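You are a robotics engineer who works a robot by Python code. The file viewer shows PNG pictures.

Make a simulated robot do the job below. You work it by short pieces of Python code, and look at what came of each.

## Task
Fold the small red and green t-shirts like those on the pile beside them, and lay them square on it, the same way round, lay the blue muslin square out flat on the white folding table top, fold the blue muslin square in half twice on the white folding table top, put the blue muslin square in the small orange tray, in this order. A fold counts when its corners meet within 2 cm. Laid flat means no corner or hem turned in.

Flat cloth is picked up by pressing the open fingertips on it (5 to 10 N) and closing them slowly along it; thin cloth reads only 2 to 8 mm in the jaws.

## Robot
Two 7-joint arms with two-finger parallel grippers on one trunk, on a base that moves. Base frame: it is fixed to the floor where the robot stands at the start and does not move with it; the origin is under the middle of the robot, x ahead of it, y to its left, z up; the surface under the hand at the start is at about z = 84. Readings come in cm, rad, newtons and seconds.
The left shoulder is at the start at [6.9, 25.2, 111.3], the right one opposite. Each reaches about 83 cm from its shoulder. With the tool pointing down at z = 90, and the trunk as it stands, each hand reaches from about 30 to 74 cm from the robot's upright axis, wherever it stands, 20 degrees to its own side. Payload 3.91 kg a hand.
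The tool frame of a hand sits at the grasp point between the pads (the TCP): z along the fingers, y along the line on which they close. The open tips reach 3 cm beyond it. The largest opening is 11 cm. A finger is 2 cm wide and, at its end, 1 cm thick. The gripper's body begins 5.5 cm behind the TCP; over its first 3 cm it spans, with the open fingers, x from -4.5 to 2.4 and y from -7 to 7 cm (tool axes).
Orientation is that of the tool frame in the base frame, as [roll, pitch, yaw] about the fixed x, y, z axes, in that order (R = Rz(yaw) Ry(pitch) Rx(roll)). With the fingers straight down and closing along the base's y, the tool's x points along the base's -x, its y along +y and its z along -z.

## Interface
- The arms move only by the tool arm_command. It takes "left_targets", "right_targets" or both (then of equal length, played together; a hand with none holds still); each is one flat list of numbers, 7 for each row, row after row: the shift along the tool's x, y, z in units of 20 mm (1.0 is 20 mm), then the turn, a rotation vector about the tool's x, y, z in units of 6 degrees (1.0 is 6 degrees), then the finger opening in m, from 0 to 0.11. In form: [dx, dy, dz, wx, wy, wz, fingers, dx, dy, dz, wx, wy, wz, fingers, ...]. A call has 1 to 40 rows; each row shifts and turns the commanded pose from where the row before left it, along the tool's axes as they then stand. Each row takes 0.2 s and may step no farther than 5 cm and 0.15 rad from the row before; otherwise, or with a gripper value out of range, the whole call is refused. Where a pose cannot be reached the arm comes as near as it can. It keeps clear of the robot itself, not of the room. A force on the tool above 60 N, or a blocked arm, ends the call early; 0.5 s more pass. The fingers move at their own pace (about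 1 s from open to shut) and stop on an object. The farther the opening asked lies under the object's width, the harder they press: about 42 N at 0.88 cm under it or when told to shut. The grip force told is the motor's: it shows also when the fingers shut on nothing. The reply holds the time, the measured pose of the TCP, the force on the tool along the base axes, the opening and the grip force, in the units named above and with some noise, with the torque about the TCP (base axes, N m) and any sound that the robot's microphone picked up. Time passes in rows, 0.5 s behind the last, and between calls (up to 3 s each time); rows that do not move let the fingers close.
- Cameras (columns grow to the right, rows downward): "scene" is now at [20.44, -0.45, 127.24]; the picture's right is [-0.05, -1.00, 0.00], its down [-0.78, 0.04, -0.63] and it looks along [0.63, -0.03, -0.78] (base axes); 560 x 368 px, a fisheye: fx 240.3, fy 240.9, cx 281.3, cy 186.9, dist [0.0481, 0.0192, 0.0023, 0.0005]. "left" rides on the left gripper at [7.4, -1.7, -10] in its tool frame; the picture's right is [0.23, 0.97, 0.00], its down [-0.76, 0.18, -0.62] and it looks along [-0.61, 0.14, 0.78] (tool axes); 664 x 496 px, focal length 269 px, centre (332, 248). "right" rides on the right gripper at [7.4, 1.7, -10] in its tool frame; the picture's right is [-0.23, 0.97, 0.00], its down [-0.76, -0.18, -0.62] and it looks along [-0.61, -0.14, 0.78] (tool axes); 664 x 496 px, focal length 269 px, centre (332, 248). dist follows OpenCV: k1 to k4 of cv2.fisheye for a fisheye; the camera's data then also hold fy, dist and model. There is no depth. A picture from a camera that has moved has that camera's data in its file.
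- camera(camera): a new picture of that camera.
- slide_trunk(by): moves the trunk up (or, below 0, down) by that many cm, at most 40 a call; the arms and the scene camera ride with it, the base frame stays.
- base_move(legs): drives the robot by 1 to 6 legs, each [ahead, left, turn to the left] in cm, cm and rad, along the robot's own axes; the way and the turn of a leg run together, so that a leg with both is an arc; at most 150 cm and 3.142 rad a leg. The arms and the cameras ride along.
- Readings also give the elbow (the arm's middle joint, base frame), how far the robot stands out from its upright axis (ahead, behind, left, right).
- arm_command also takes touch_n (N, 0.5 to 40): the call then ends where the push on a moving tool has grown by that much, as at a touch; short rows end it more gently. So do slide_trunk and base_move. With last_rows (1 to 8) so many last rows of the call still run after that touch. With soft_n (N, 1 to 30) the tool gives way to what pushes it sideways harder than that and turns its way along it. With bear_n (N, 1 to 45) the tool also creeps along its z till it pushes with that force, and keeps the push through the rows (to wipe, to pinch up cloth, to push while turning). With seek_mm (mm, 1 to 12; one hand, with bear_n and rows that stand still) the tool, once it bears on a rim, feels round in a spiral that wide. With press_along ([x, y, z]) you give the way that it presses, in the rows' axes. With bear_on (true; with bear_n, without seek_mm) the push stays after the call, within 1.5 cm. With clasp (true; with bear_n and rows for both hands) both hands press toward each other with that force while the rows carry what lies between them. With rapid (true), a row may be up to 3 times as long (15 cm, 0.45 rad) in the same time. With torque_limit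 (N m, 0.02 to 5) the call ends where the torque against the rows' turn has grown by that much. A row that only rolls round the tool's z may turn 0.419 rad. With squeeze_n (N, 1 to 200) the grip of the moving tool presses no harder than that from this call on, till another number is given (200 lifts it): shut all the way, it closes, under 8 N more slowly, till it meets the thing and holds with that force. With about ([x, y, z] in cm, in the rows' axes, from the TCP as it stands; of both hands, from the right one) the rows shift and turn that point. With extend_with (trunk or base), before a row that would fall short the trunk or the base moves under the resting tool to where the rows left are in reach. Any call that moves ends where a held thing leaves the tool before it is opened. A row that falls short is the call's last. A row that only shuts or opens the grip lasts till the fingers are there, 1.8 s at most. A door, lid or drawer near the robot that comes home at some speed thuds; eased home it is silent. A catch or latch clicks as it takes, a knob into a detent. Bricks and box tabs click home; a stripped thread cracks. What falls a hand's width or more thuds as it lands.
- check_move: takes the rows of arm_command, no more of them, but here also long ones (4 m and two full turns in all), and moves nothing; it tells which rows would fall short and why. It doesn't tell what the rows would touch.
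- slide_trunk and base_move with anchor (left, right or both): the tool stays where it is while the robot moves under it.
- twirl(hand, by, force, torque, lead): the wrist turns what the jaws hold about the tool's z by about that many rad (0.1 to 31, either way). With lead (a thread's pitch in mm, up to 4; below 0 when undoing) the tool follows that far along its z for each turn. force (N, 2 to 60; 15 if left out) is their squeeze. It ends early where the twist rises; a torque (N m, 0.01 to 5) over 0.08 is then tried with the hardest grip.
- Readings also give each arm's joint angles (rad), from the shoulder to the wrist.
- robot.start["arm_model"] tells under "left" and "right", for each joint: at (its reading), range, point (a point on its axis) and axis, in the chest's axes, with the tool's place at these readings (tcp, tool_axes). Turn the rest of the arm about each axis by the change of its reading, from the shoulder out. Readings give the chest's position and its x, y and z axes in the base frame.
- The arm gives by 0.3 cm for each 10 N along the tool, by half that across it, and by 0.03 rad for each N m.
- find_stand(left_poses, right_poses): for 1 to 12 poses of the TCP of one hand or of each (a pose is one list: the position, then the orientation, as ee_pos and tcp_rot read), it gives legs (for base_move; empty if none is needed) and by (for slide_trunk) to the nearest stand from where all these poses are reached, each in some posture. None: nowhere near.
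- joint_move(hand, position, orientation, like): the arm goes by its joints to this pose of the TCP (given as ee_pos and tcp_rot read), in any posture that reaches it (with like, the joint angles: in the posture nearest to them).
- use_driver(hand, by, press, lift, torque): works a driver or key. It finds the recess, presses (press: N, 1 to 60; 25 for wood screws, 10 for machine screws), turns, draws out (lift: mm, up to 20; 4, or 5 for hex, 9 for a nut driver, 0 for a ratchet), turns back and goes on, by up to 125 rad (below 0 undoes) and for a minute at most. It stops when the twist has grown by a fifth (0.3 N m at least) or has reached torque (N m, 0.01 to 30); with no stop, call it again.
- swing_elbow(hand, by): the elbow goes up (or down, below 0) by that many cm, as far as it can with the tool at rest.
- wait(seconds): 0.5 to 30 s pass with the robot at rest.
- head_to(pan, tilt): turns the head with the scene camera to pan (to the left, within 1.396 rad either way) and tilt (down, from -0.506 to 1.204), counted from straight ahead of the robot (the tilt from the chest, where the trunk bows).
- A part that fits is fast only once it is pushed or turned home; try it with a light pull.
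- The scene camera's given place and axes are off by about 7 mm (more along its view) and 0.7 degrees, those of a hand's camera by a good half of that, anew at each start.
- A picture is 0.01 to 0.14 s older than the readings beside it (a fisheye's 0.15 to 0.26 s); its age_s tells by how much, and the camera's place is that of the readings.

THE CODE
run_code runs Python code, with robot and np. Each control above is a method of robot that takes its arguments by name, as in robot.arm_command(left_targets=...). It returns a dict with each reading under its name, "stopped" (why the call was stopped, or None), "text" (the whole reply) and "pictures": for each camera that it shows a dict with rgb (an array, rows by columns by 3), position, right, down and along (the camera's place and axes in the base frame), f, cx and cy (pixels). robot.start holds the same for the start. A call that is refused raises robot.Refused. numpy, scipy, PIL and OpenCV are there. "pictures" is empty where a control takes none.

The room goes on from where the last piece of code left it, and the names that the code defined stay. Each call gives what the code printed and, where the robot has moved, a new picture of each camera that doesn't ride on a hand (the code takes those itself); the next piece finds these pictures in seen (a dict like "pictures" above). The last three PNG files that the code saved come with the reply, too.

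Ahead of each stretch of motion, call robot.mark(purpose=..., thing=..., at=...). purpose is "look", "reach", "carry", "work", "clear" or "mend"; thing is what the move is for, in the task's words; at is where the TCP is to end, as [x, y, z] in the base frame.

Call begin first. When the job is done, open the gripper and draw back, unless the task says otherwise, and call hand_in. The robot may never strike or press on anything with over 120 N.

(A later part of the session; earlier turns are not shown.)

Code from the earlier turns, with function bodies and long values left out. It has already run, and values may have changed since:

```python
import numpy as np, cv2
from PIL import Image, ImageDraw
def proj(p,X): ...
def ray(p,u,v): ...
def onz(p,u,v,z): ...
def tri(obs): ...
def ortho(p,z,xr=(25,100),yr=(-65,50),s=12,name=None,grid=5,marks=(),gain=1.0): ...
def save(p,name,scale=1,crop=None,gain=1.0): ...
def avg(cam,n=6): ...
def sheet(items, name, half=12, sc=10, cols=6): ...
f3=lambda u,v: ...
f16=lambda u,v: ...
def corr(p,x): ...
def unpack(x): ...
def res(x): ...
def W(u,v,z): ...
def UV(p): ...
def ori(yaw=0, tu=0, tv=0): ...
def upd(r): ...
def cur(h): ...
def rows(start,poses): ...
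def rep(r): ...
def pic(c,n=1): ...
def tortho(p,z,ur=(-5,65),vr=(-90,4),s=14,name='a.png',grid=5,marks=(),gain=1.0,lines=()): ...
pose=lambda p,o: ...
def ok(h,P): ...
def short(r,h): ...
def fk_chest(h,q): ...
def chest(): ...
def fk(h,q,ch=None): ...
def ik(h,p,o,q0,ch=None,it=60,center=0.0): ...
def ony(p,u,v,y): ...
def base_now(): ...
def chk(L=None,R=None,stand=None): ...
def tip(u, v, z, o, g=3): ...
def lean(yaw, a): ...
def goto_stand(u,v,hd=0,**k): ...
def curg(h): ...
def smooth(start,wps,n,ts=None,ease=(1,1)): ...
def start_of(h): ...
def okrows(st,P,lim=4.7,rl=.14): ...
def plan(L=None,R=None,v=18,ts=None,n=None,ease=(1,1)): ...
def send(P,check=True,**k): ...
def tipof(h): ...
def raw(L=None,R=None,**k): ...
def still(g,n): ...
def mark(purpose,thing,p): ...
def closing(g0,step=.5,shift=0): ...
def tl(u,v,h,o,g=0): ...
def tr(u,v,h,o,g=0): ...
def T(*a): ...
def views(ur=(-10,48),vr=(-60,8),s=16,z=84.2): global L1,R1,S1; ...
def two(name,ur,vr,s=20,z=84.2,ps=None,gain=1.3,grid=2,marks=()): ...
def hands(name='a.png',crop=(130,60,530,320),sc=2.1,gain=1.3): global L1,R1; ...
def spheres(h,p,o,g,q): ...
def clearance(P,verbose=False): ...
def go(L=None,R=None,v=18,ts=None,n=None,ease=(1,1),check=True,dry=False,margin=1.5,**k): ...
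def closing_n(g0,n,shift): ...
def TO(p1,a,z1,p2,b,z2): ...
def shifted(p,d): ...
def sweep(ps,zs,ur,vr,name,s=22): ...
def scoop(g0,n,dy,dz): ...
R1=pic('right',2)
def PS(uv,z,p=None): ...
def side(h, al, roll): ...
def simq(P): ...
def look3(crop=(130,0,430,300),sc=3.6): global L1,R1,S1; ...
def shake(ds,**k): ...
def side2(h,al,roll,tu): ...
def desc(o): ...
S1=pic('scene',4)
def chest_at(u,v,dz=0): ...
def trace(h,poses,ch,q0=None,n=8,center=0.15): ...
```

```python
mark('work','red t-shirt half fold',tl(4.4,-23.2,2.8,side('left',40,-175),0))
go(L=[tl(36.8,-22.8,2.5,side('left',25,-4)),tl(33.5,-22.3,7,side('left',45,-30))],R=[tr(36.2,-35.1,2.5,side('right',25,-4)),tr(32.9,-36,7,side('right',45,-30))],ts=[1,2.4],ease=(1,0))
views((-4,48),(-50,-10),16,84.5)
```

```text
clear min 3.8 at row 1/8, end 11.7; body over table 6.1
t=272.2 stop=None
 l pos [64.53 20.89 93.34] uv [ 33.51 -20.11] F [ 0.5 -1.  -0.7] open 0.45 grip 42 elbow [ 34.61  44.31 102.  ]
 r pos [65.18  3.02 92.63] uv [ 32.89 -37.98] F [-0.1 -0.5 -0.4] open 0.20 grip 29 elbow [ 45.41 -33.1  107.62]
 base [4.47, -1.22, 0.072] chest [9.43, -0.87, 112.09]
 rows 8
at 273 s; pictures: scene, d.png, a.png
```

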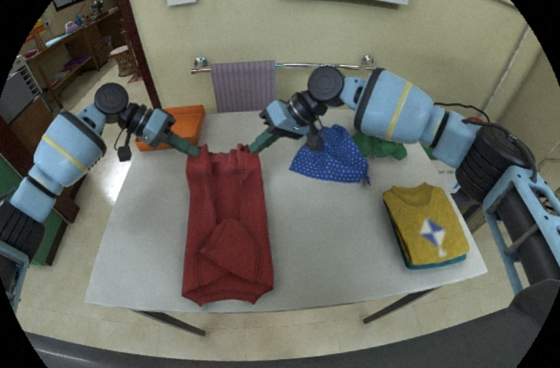

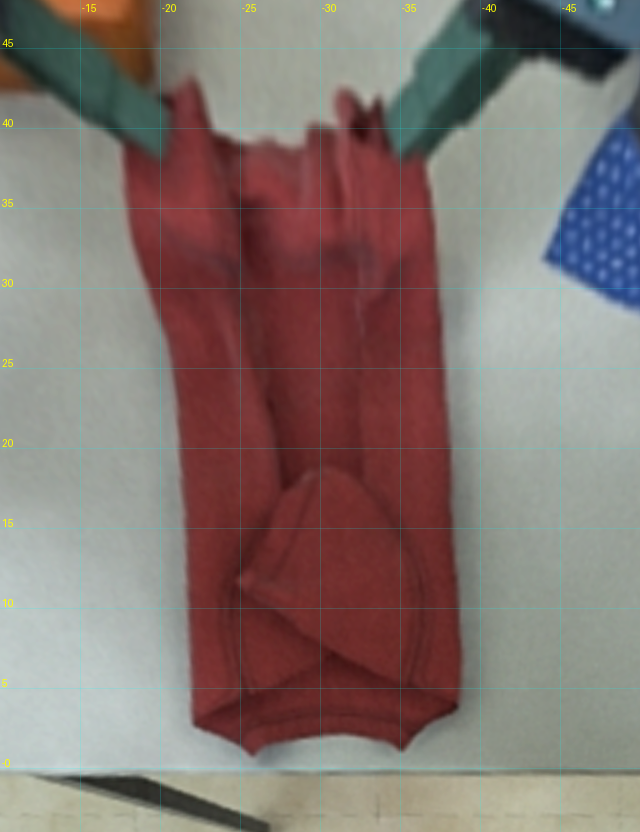

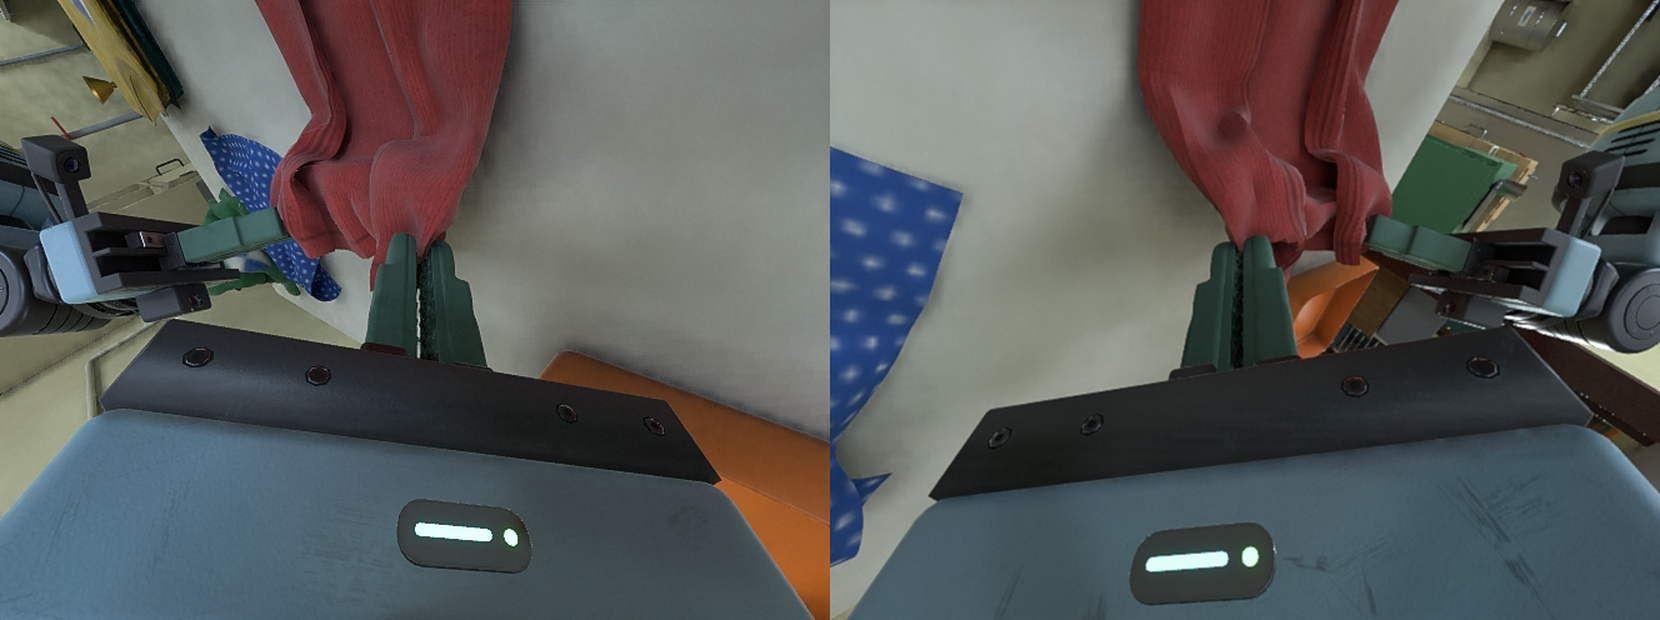

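```python
go(L=[tl(27.6,-21.9,12.5,side('left',62,-68)),tl(18.6,-22.1,14.3,side('left',70,-108))],R=[tr(27,-37.1,12.5,side('right',62,-68)),tr(18,-37.5,14.3,side('right',70,-108))],ts=[1,2],ease=(0,0))
views((-4,48),(-50,-10),16,84.5)
```

```text
clear min 12.2 at row 1/11, end 14.6; body over table 6.4
t=275.7 stop=None
 l pos [49.54 20.65 99.83] uv [ 18.54 -19.28] F [ 0.5 -1.3 -0.6] open 0.42 grip 41 elbow [22.11 51.8  96.9 ]
 r pos [50.46 -0.31 99.19] uv [ 17.97 -40.26] F [-0.2 -1.  -0.9] open 0.20 grip 29 elbow [ 37.9  -45.41 100.51]
 base [4.47, -1.22, 0.072] chest [9.4, -0.88, 112.14]
 rows 11
at 277 s; pictures: scene, d.png, a.png
```

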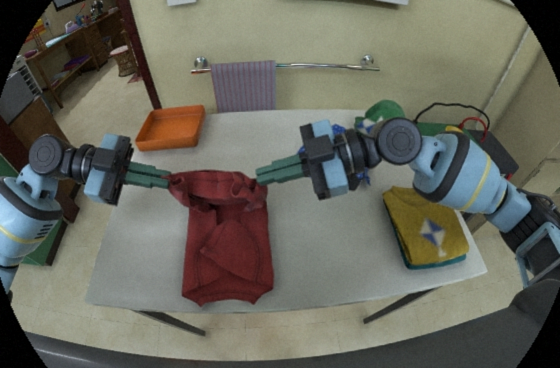

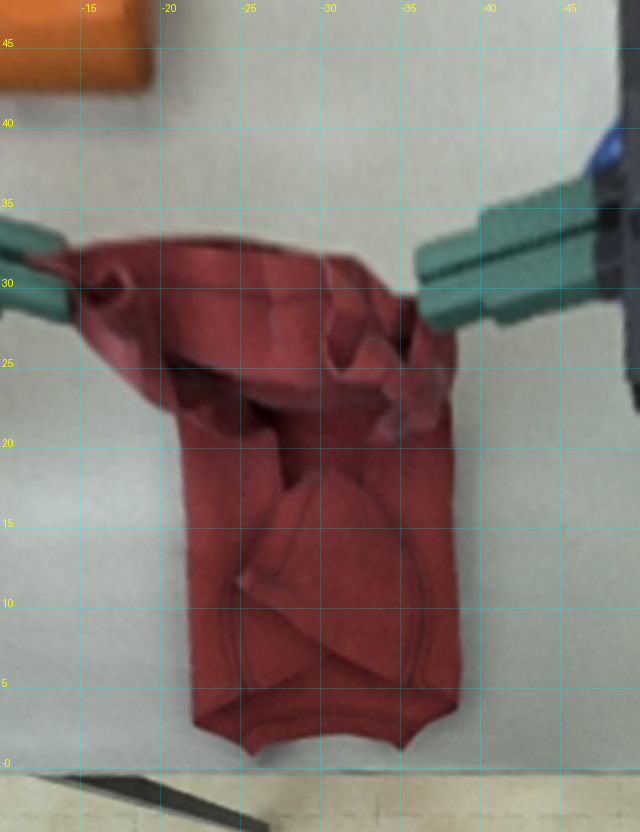

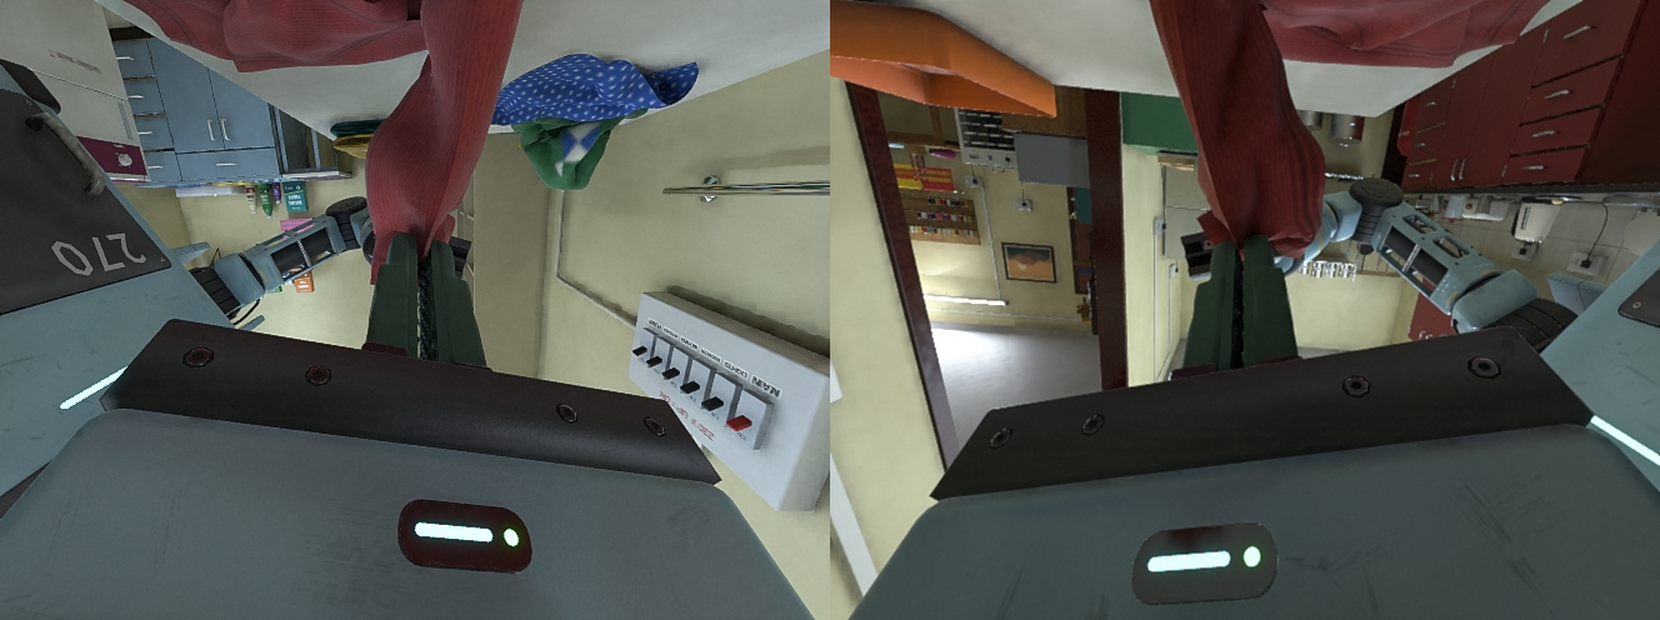

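```python
S1=pic('scene',8);save(S1,'c.png',9,(145,150,295,250),1.4)
```

```text
at 278 s; pictures: c.png
```

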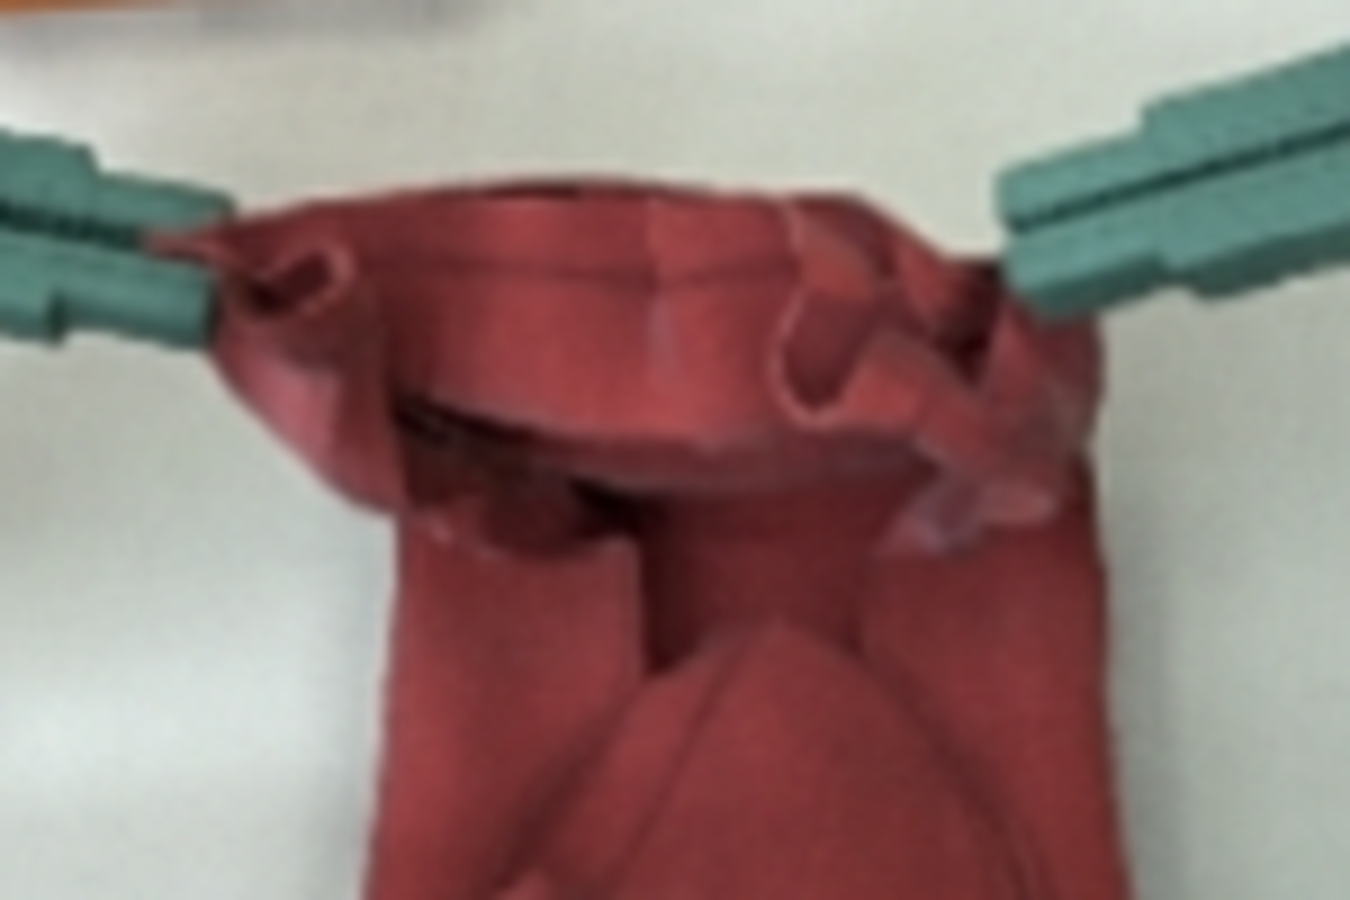

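```python
go(L=[tl(11,-22.3,11.3,side('left',65,-143)),tl(6.2,-22.5,6.3,side('left',58,-168)),tl(4.4,-22.5,3.6,side('left',55,-177))],
   R=[tr(10.6,-37.9,11.3,side('right',65,-143)),tr(5.9,-38.1,6.3,side('right',58,-168)),tr(4.2,-38.1,3.6,side('right',55,-177))],ts=[1,1.9,2.4],ease=(0,1))
views((-6,30),(-48,-12),24,86)
```

```text
clear min 13.9 at row 12/12, end 13.9; body over table 3.0
t=280.8 stop=None
 l pos [35.6  18.96 89.84] uv [  4.51 -19.98] F [ 0.9 -0.8 -0.4] open 0.40 grip 41 elbow [11.59 55.11 98.19]
 r pos [36.75 -1.59 89.09] uv [  4.2  -40.56] F [ 0.  -0.6 -0.1] open 0.20 grip 30 elbow [ 35.01 -47.82  98.9 ]
 base [4.48, -1.22, 0.072] chest [9.43, -0.87, 112.09]
 rows 12
at 282 s; pictures: scene, d.png, a.png
```

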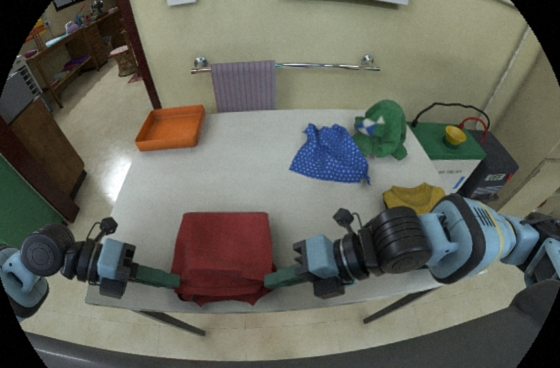

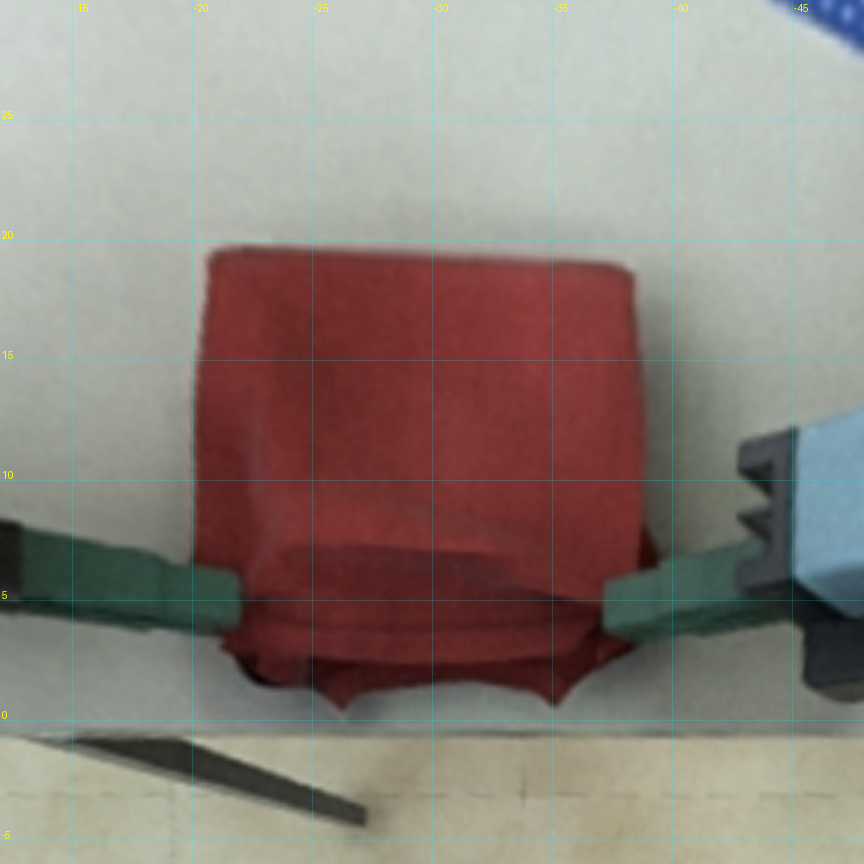

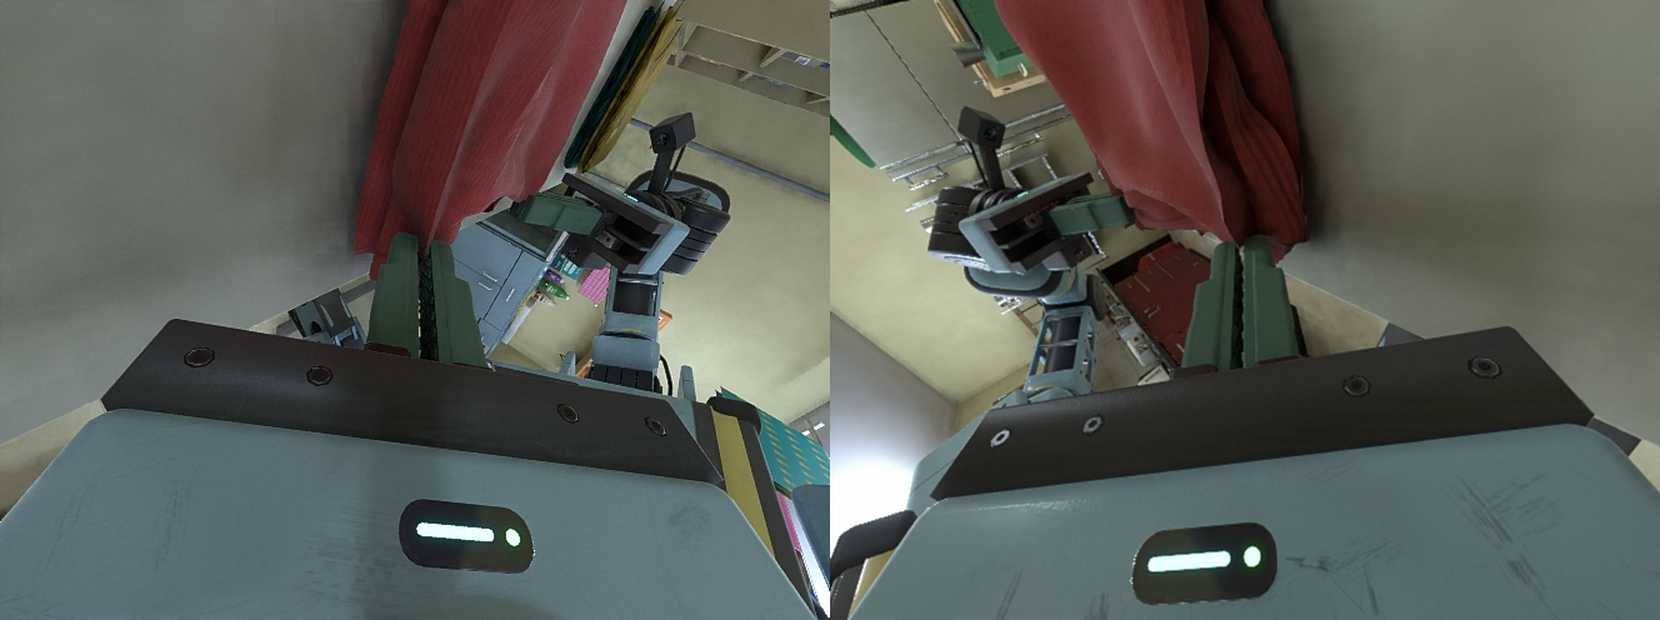

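```python
def rot_save(p,name,k,crop,sc,gain):
    a=np.clip(p['rgb']*float(gain),0,255).astype(np.uint8);im=Image.fromarray(a).crop(crop)
    im=im.resize((int(im.width*sc),int(im.height*sc)),Image.LANCZOS).rotate(k,expand=True);im.save(name)
R1=pic('right',4);L1=pic('left',4)
rot_save(R1,'b.png',-90,(200,0,430,260),4.5,1.8);rot_save(L1,'a.png',90,(250,0,480,260),4.5,1.8)
S1=pic('scene',8);save(S1,'c.png',9,(155,200,300,315),1.5)
```

```text
at 282 s; pictures: b.png, a.png, c.png
```

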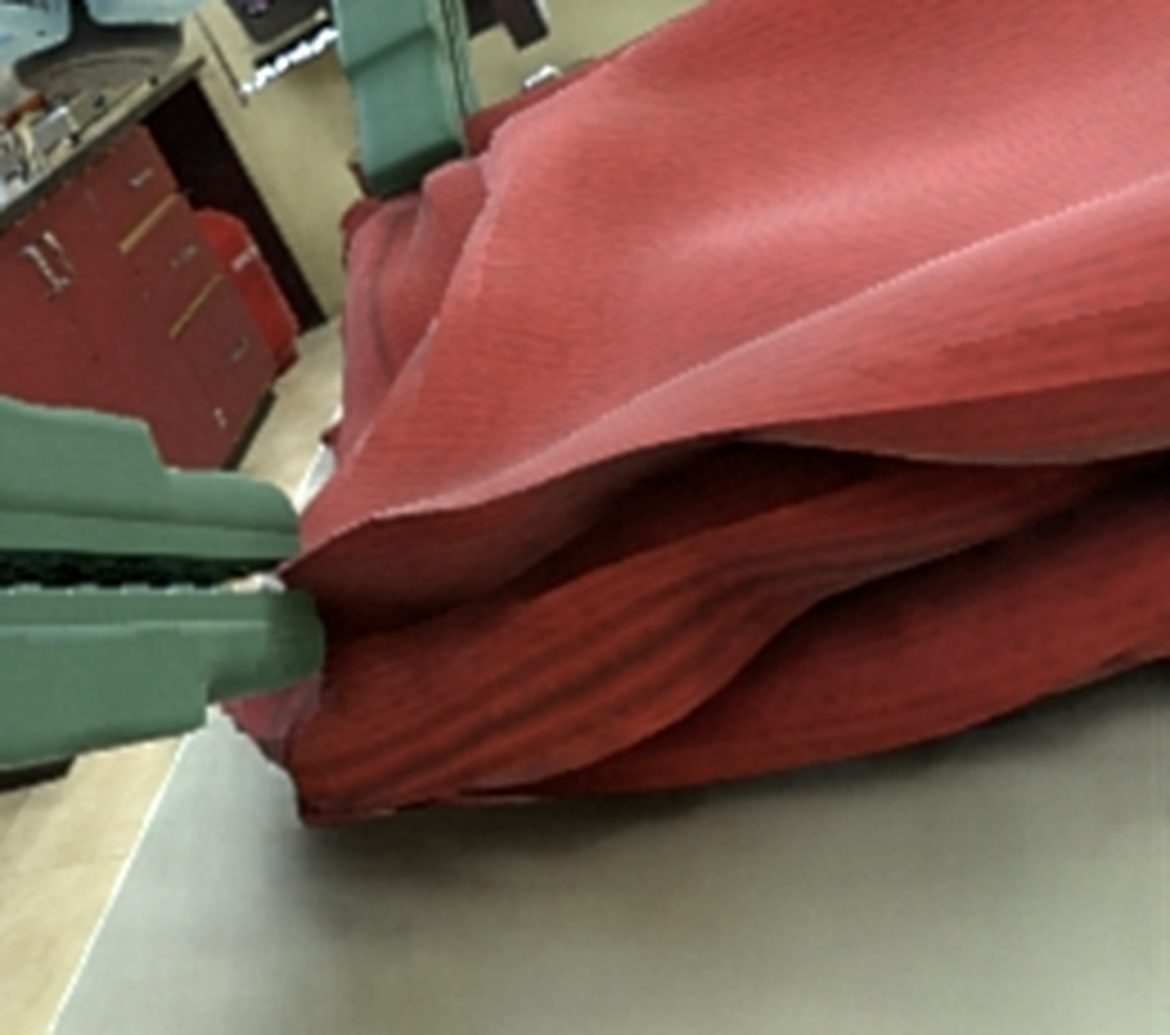

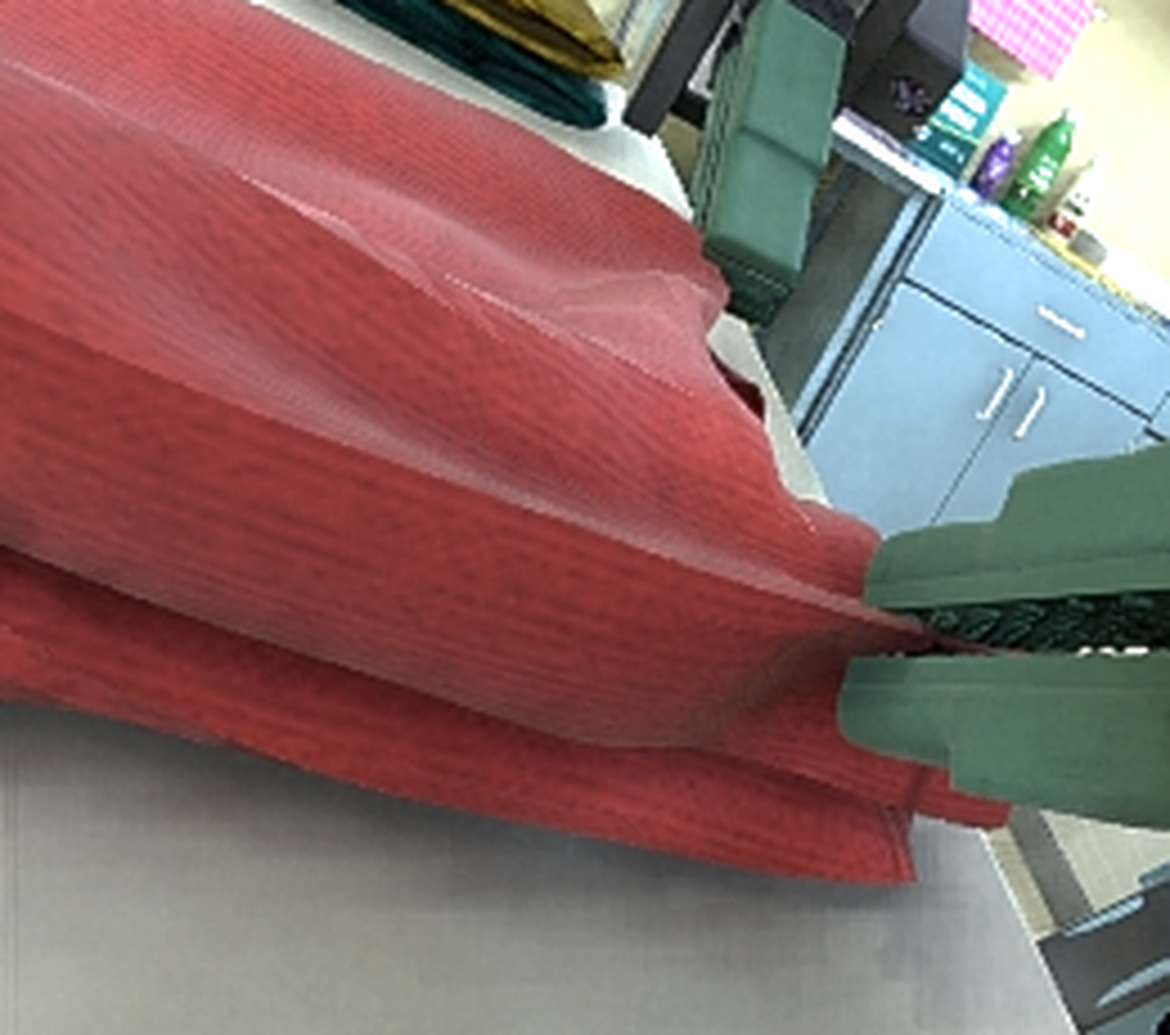

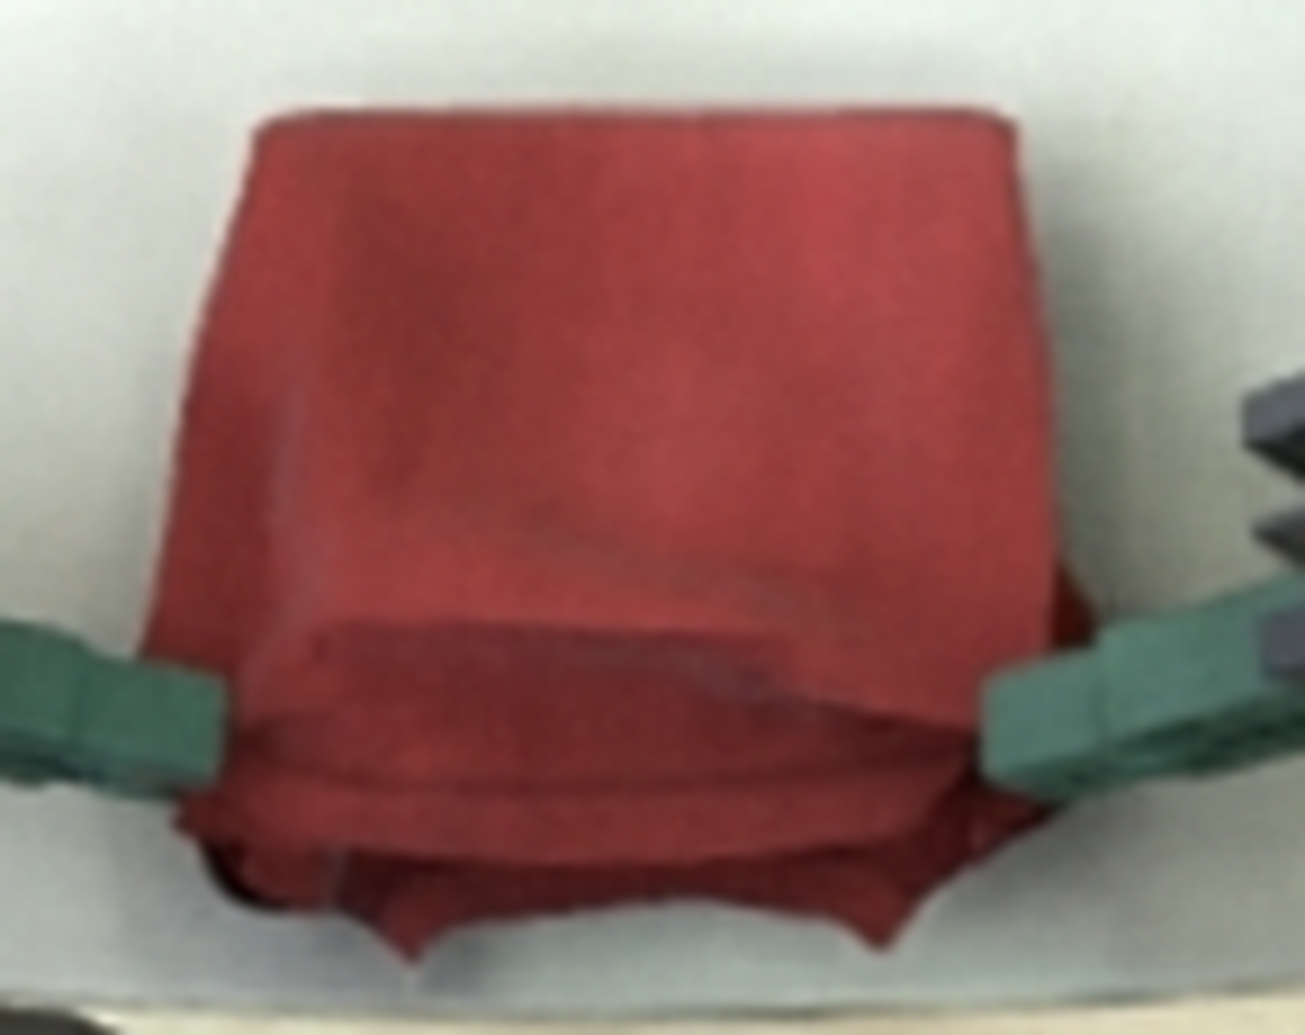

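```python
mark('mend','red t-shirt right flap',tr(36.6,-36.6,1.2,side('right',25,0),0))
go(L=[tl(7,-22.5,8,side('left',60,-160)),tl(13,-22.3,13.8,side('left',68,-125)),tl(21.6,-22,15.3,side('left',70,-88)),tl(30.6,-21.7,11.5,side('left',58,-50)),tl(36.2,-21.5,5,side('left',40,-15)),tl(37.5,-21.5,1.4,side('left',30,0))],
   R=[tr(6.6,-38.1,8,side('right',60,-160)),tr(12.5,-37.9,13.8,side('right',68,-125)),tr(21,-37.5,15.3,side('right',70,-88)),tr(30,-37.2,11.5,side('right',58,-50)),tr(35.6,-37,5,side('right',40,-15)),tr(36.9,-36.9,1.4,side('right',30,0))],v=22)
views((-4,48),(-50,-10),18,84.5)
```

```text
clear min 12.1 at row 26/26, end 12.1; body over table 3.6
t=287.2 stop=None
 l pos [68.49 21.16 88.6 ] uv [ 37.48 -20.12] F [ 0.3 -0.8  0.2] open 0.38 grip 40 elbow [ 38.3  39.5 104.1]
 r pos [69.2   2.9  87.92] uv [ 36.89 -38.38] F [-0.4 -0.4 -0.3] open 0.20 grip 29 elbow [ 46.29 -26.02 108.59]
 base [4.47, -1.22, 0.072] chest [9.4, -0.87, 112.12]
 rows 26
at 287 s; pictures: scene, d.png, a.png
```

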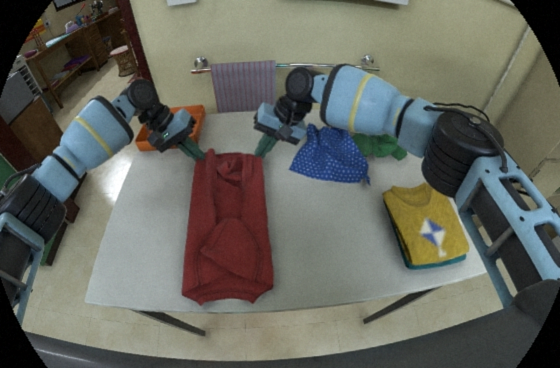

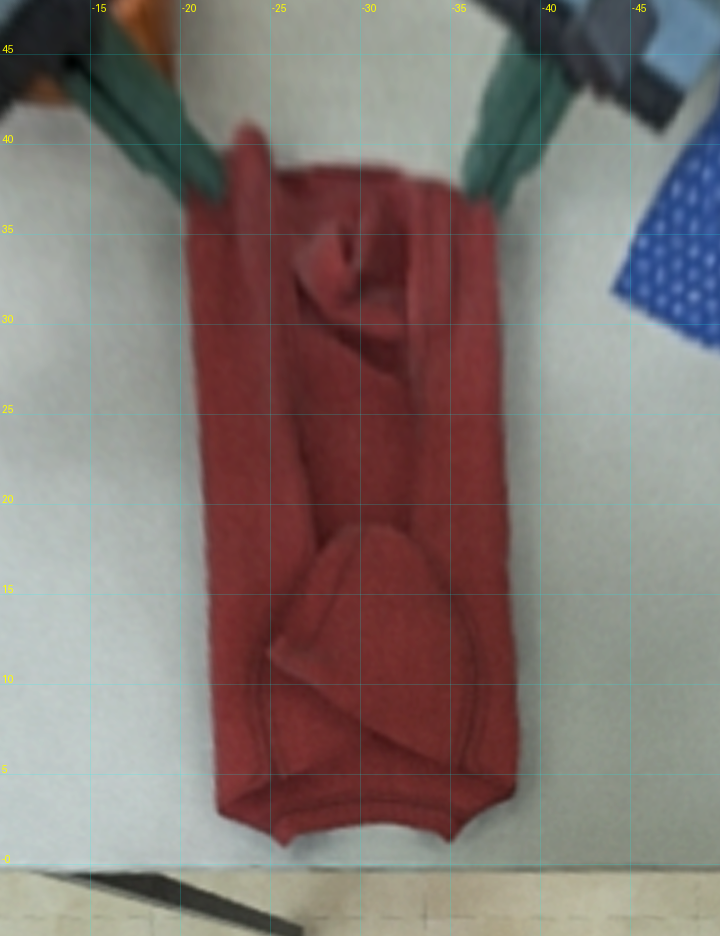

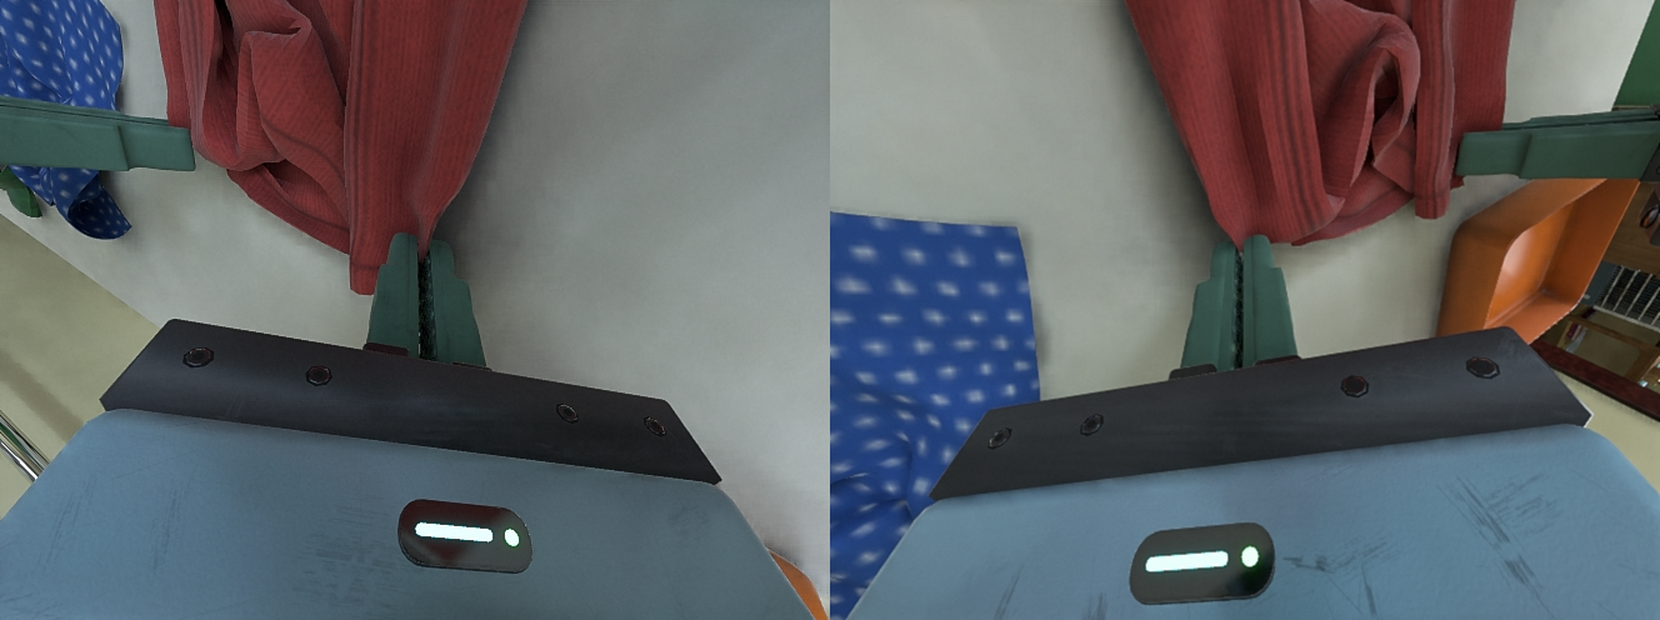

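```python
R1=pic('right',4);L1=pic('left',4)
rot_save(R1,'b.png',180,(230,0,560,260),4,1.6);rot_save(L1,'a.png',180,(110,0,440,260),4,1.6)
S1=pic('scene',8);save(S1,'c.png',11,(180,130,285,205),1.5)
```

```text
at 287 s; pictures: b.png, a.png, c.png
```

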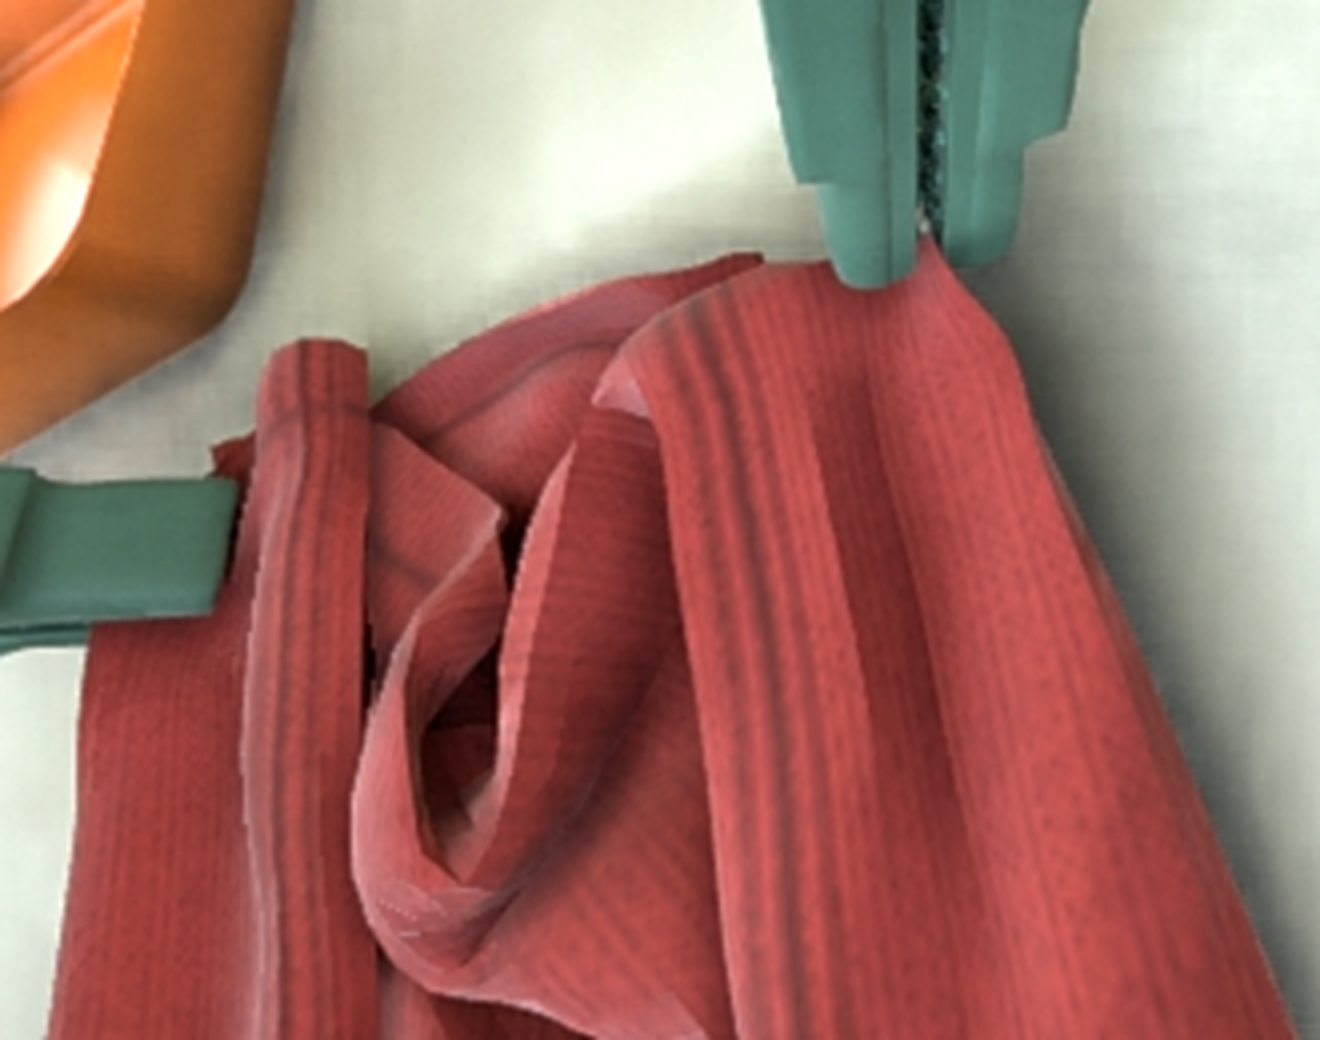

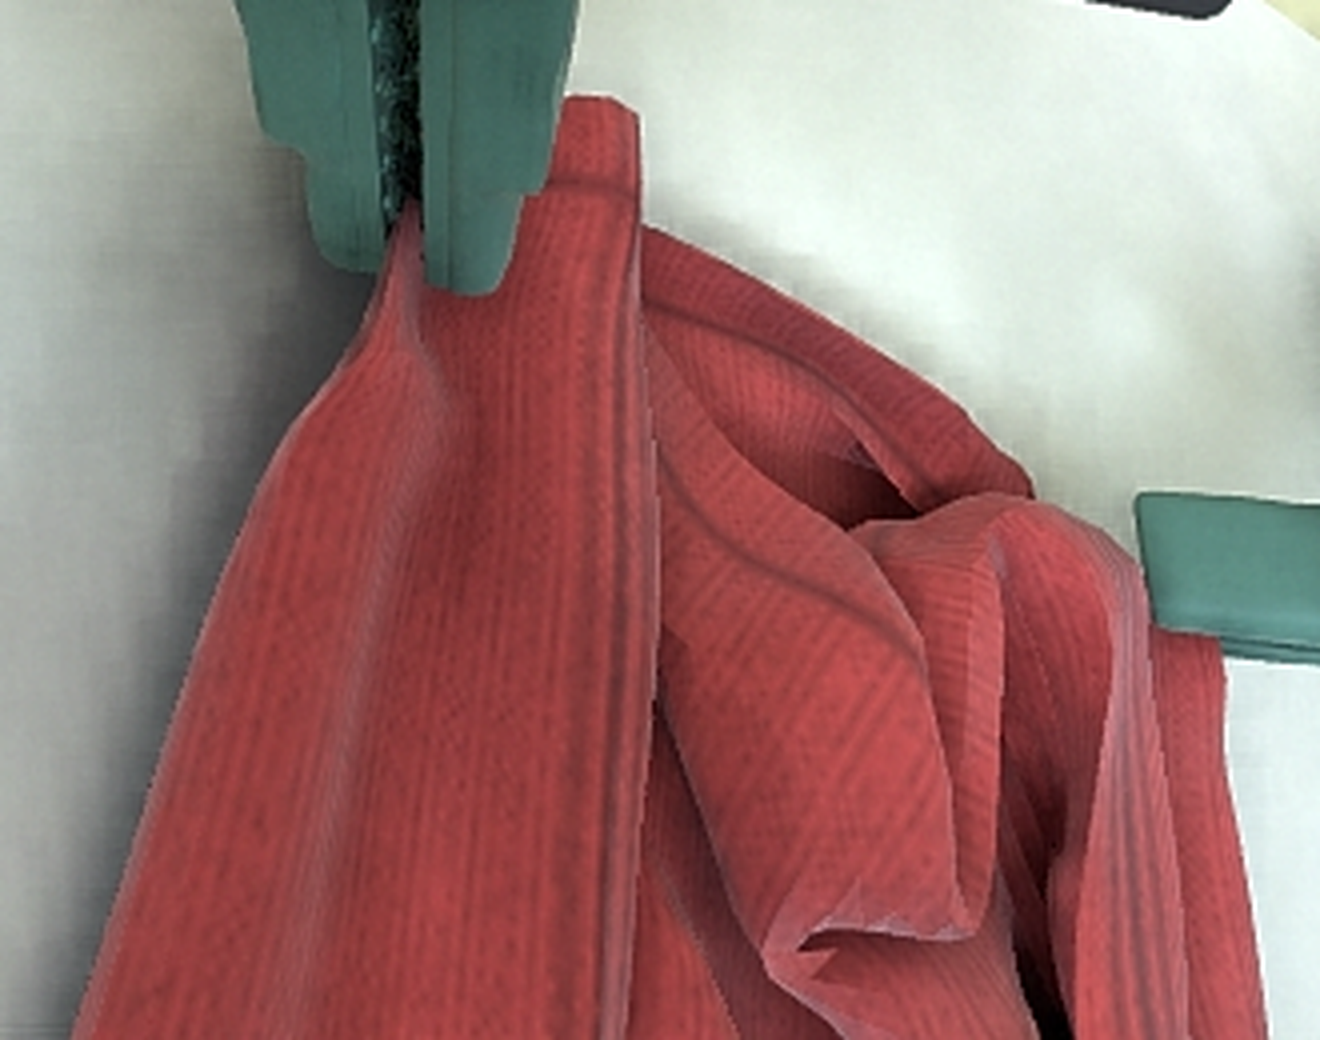

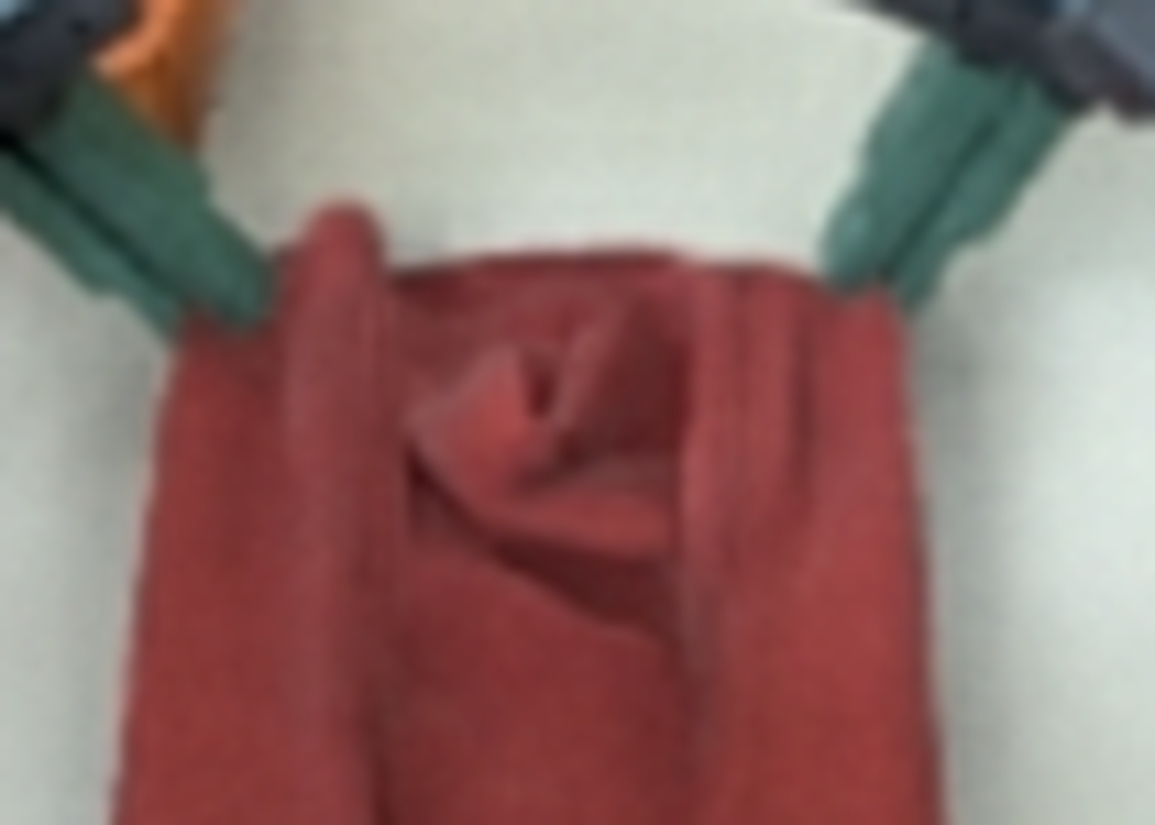

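```python
r=lambda x,y:(R1,560-x/4,260-y/4); l=lambda x,y:(L1,440-x/4,260-y/4); s=lambda x,y:(S1,180+x/11,130+y/11)
print('left seam end',T(r(325,342),s(350,205)),T(l(622,103),s(350,205)),T(r(325,342),l(622,103)))
print('right seam',T(r(705,305),s(722,268)),T(r(705,305),l(1110,560)))
print('right tip',T(r(597,403),l(995,540)))
print('ruck',T(r(490,895),l(965,925)))
sweep([S1,R1,L1],[85,86,87],(28,43),(-40,-18),'a.png',s=22)
```

```text
left seam end (array([ 39.84, -24.46,  85.39]), array([0.07, 0.07])) (array([ 40.89, -24.41,  85.23]), array([0.65, 0.65])) (array([ 40.47, -24.26,  85.73]), array([0.63, 0.63]))
right seam (array([ 36.34, -33.55,  86.  ]), array([0.19, 0.19])) (array([ 36.49, -33.85,  86.87]), array([0.42, 0.42]))
right tip (array([ 36.08, -31.65,  86.55]), array([0.43, 0.43]))
ruck (array([ 31.03, -30.31,  86.94]), array([0.49, 0.49]))
at 287 s; pictures: a.png
```

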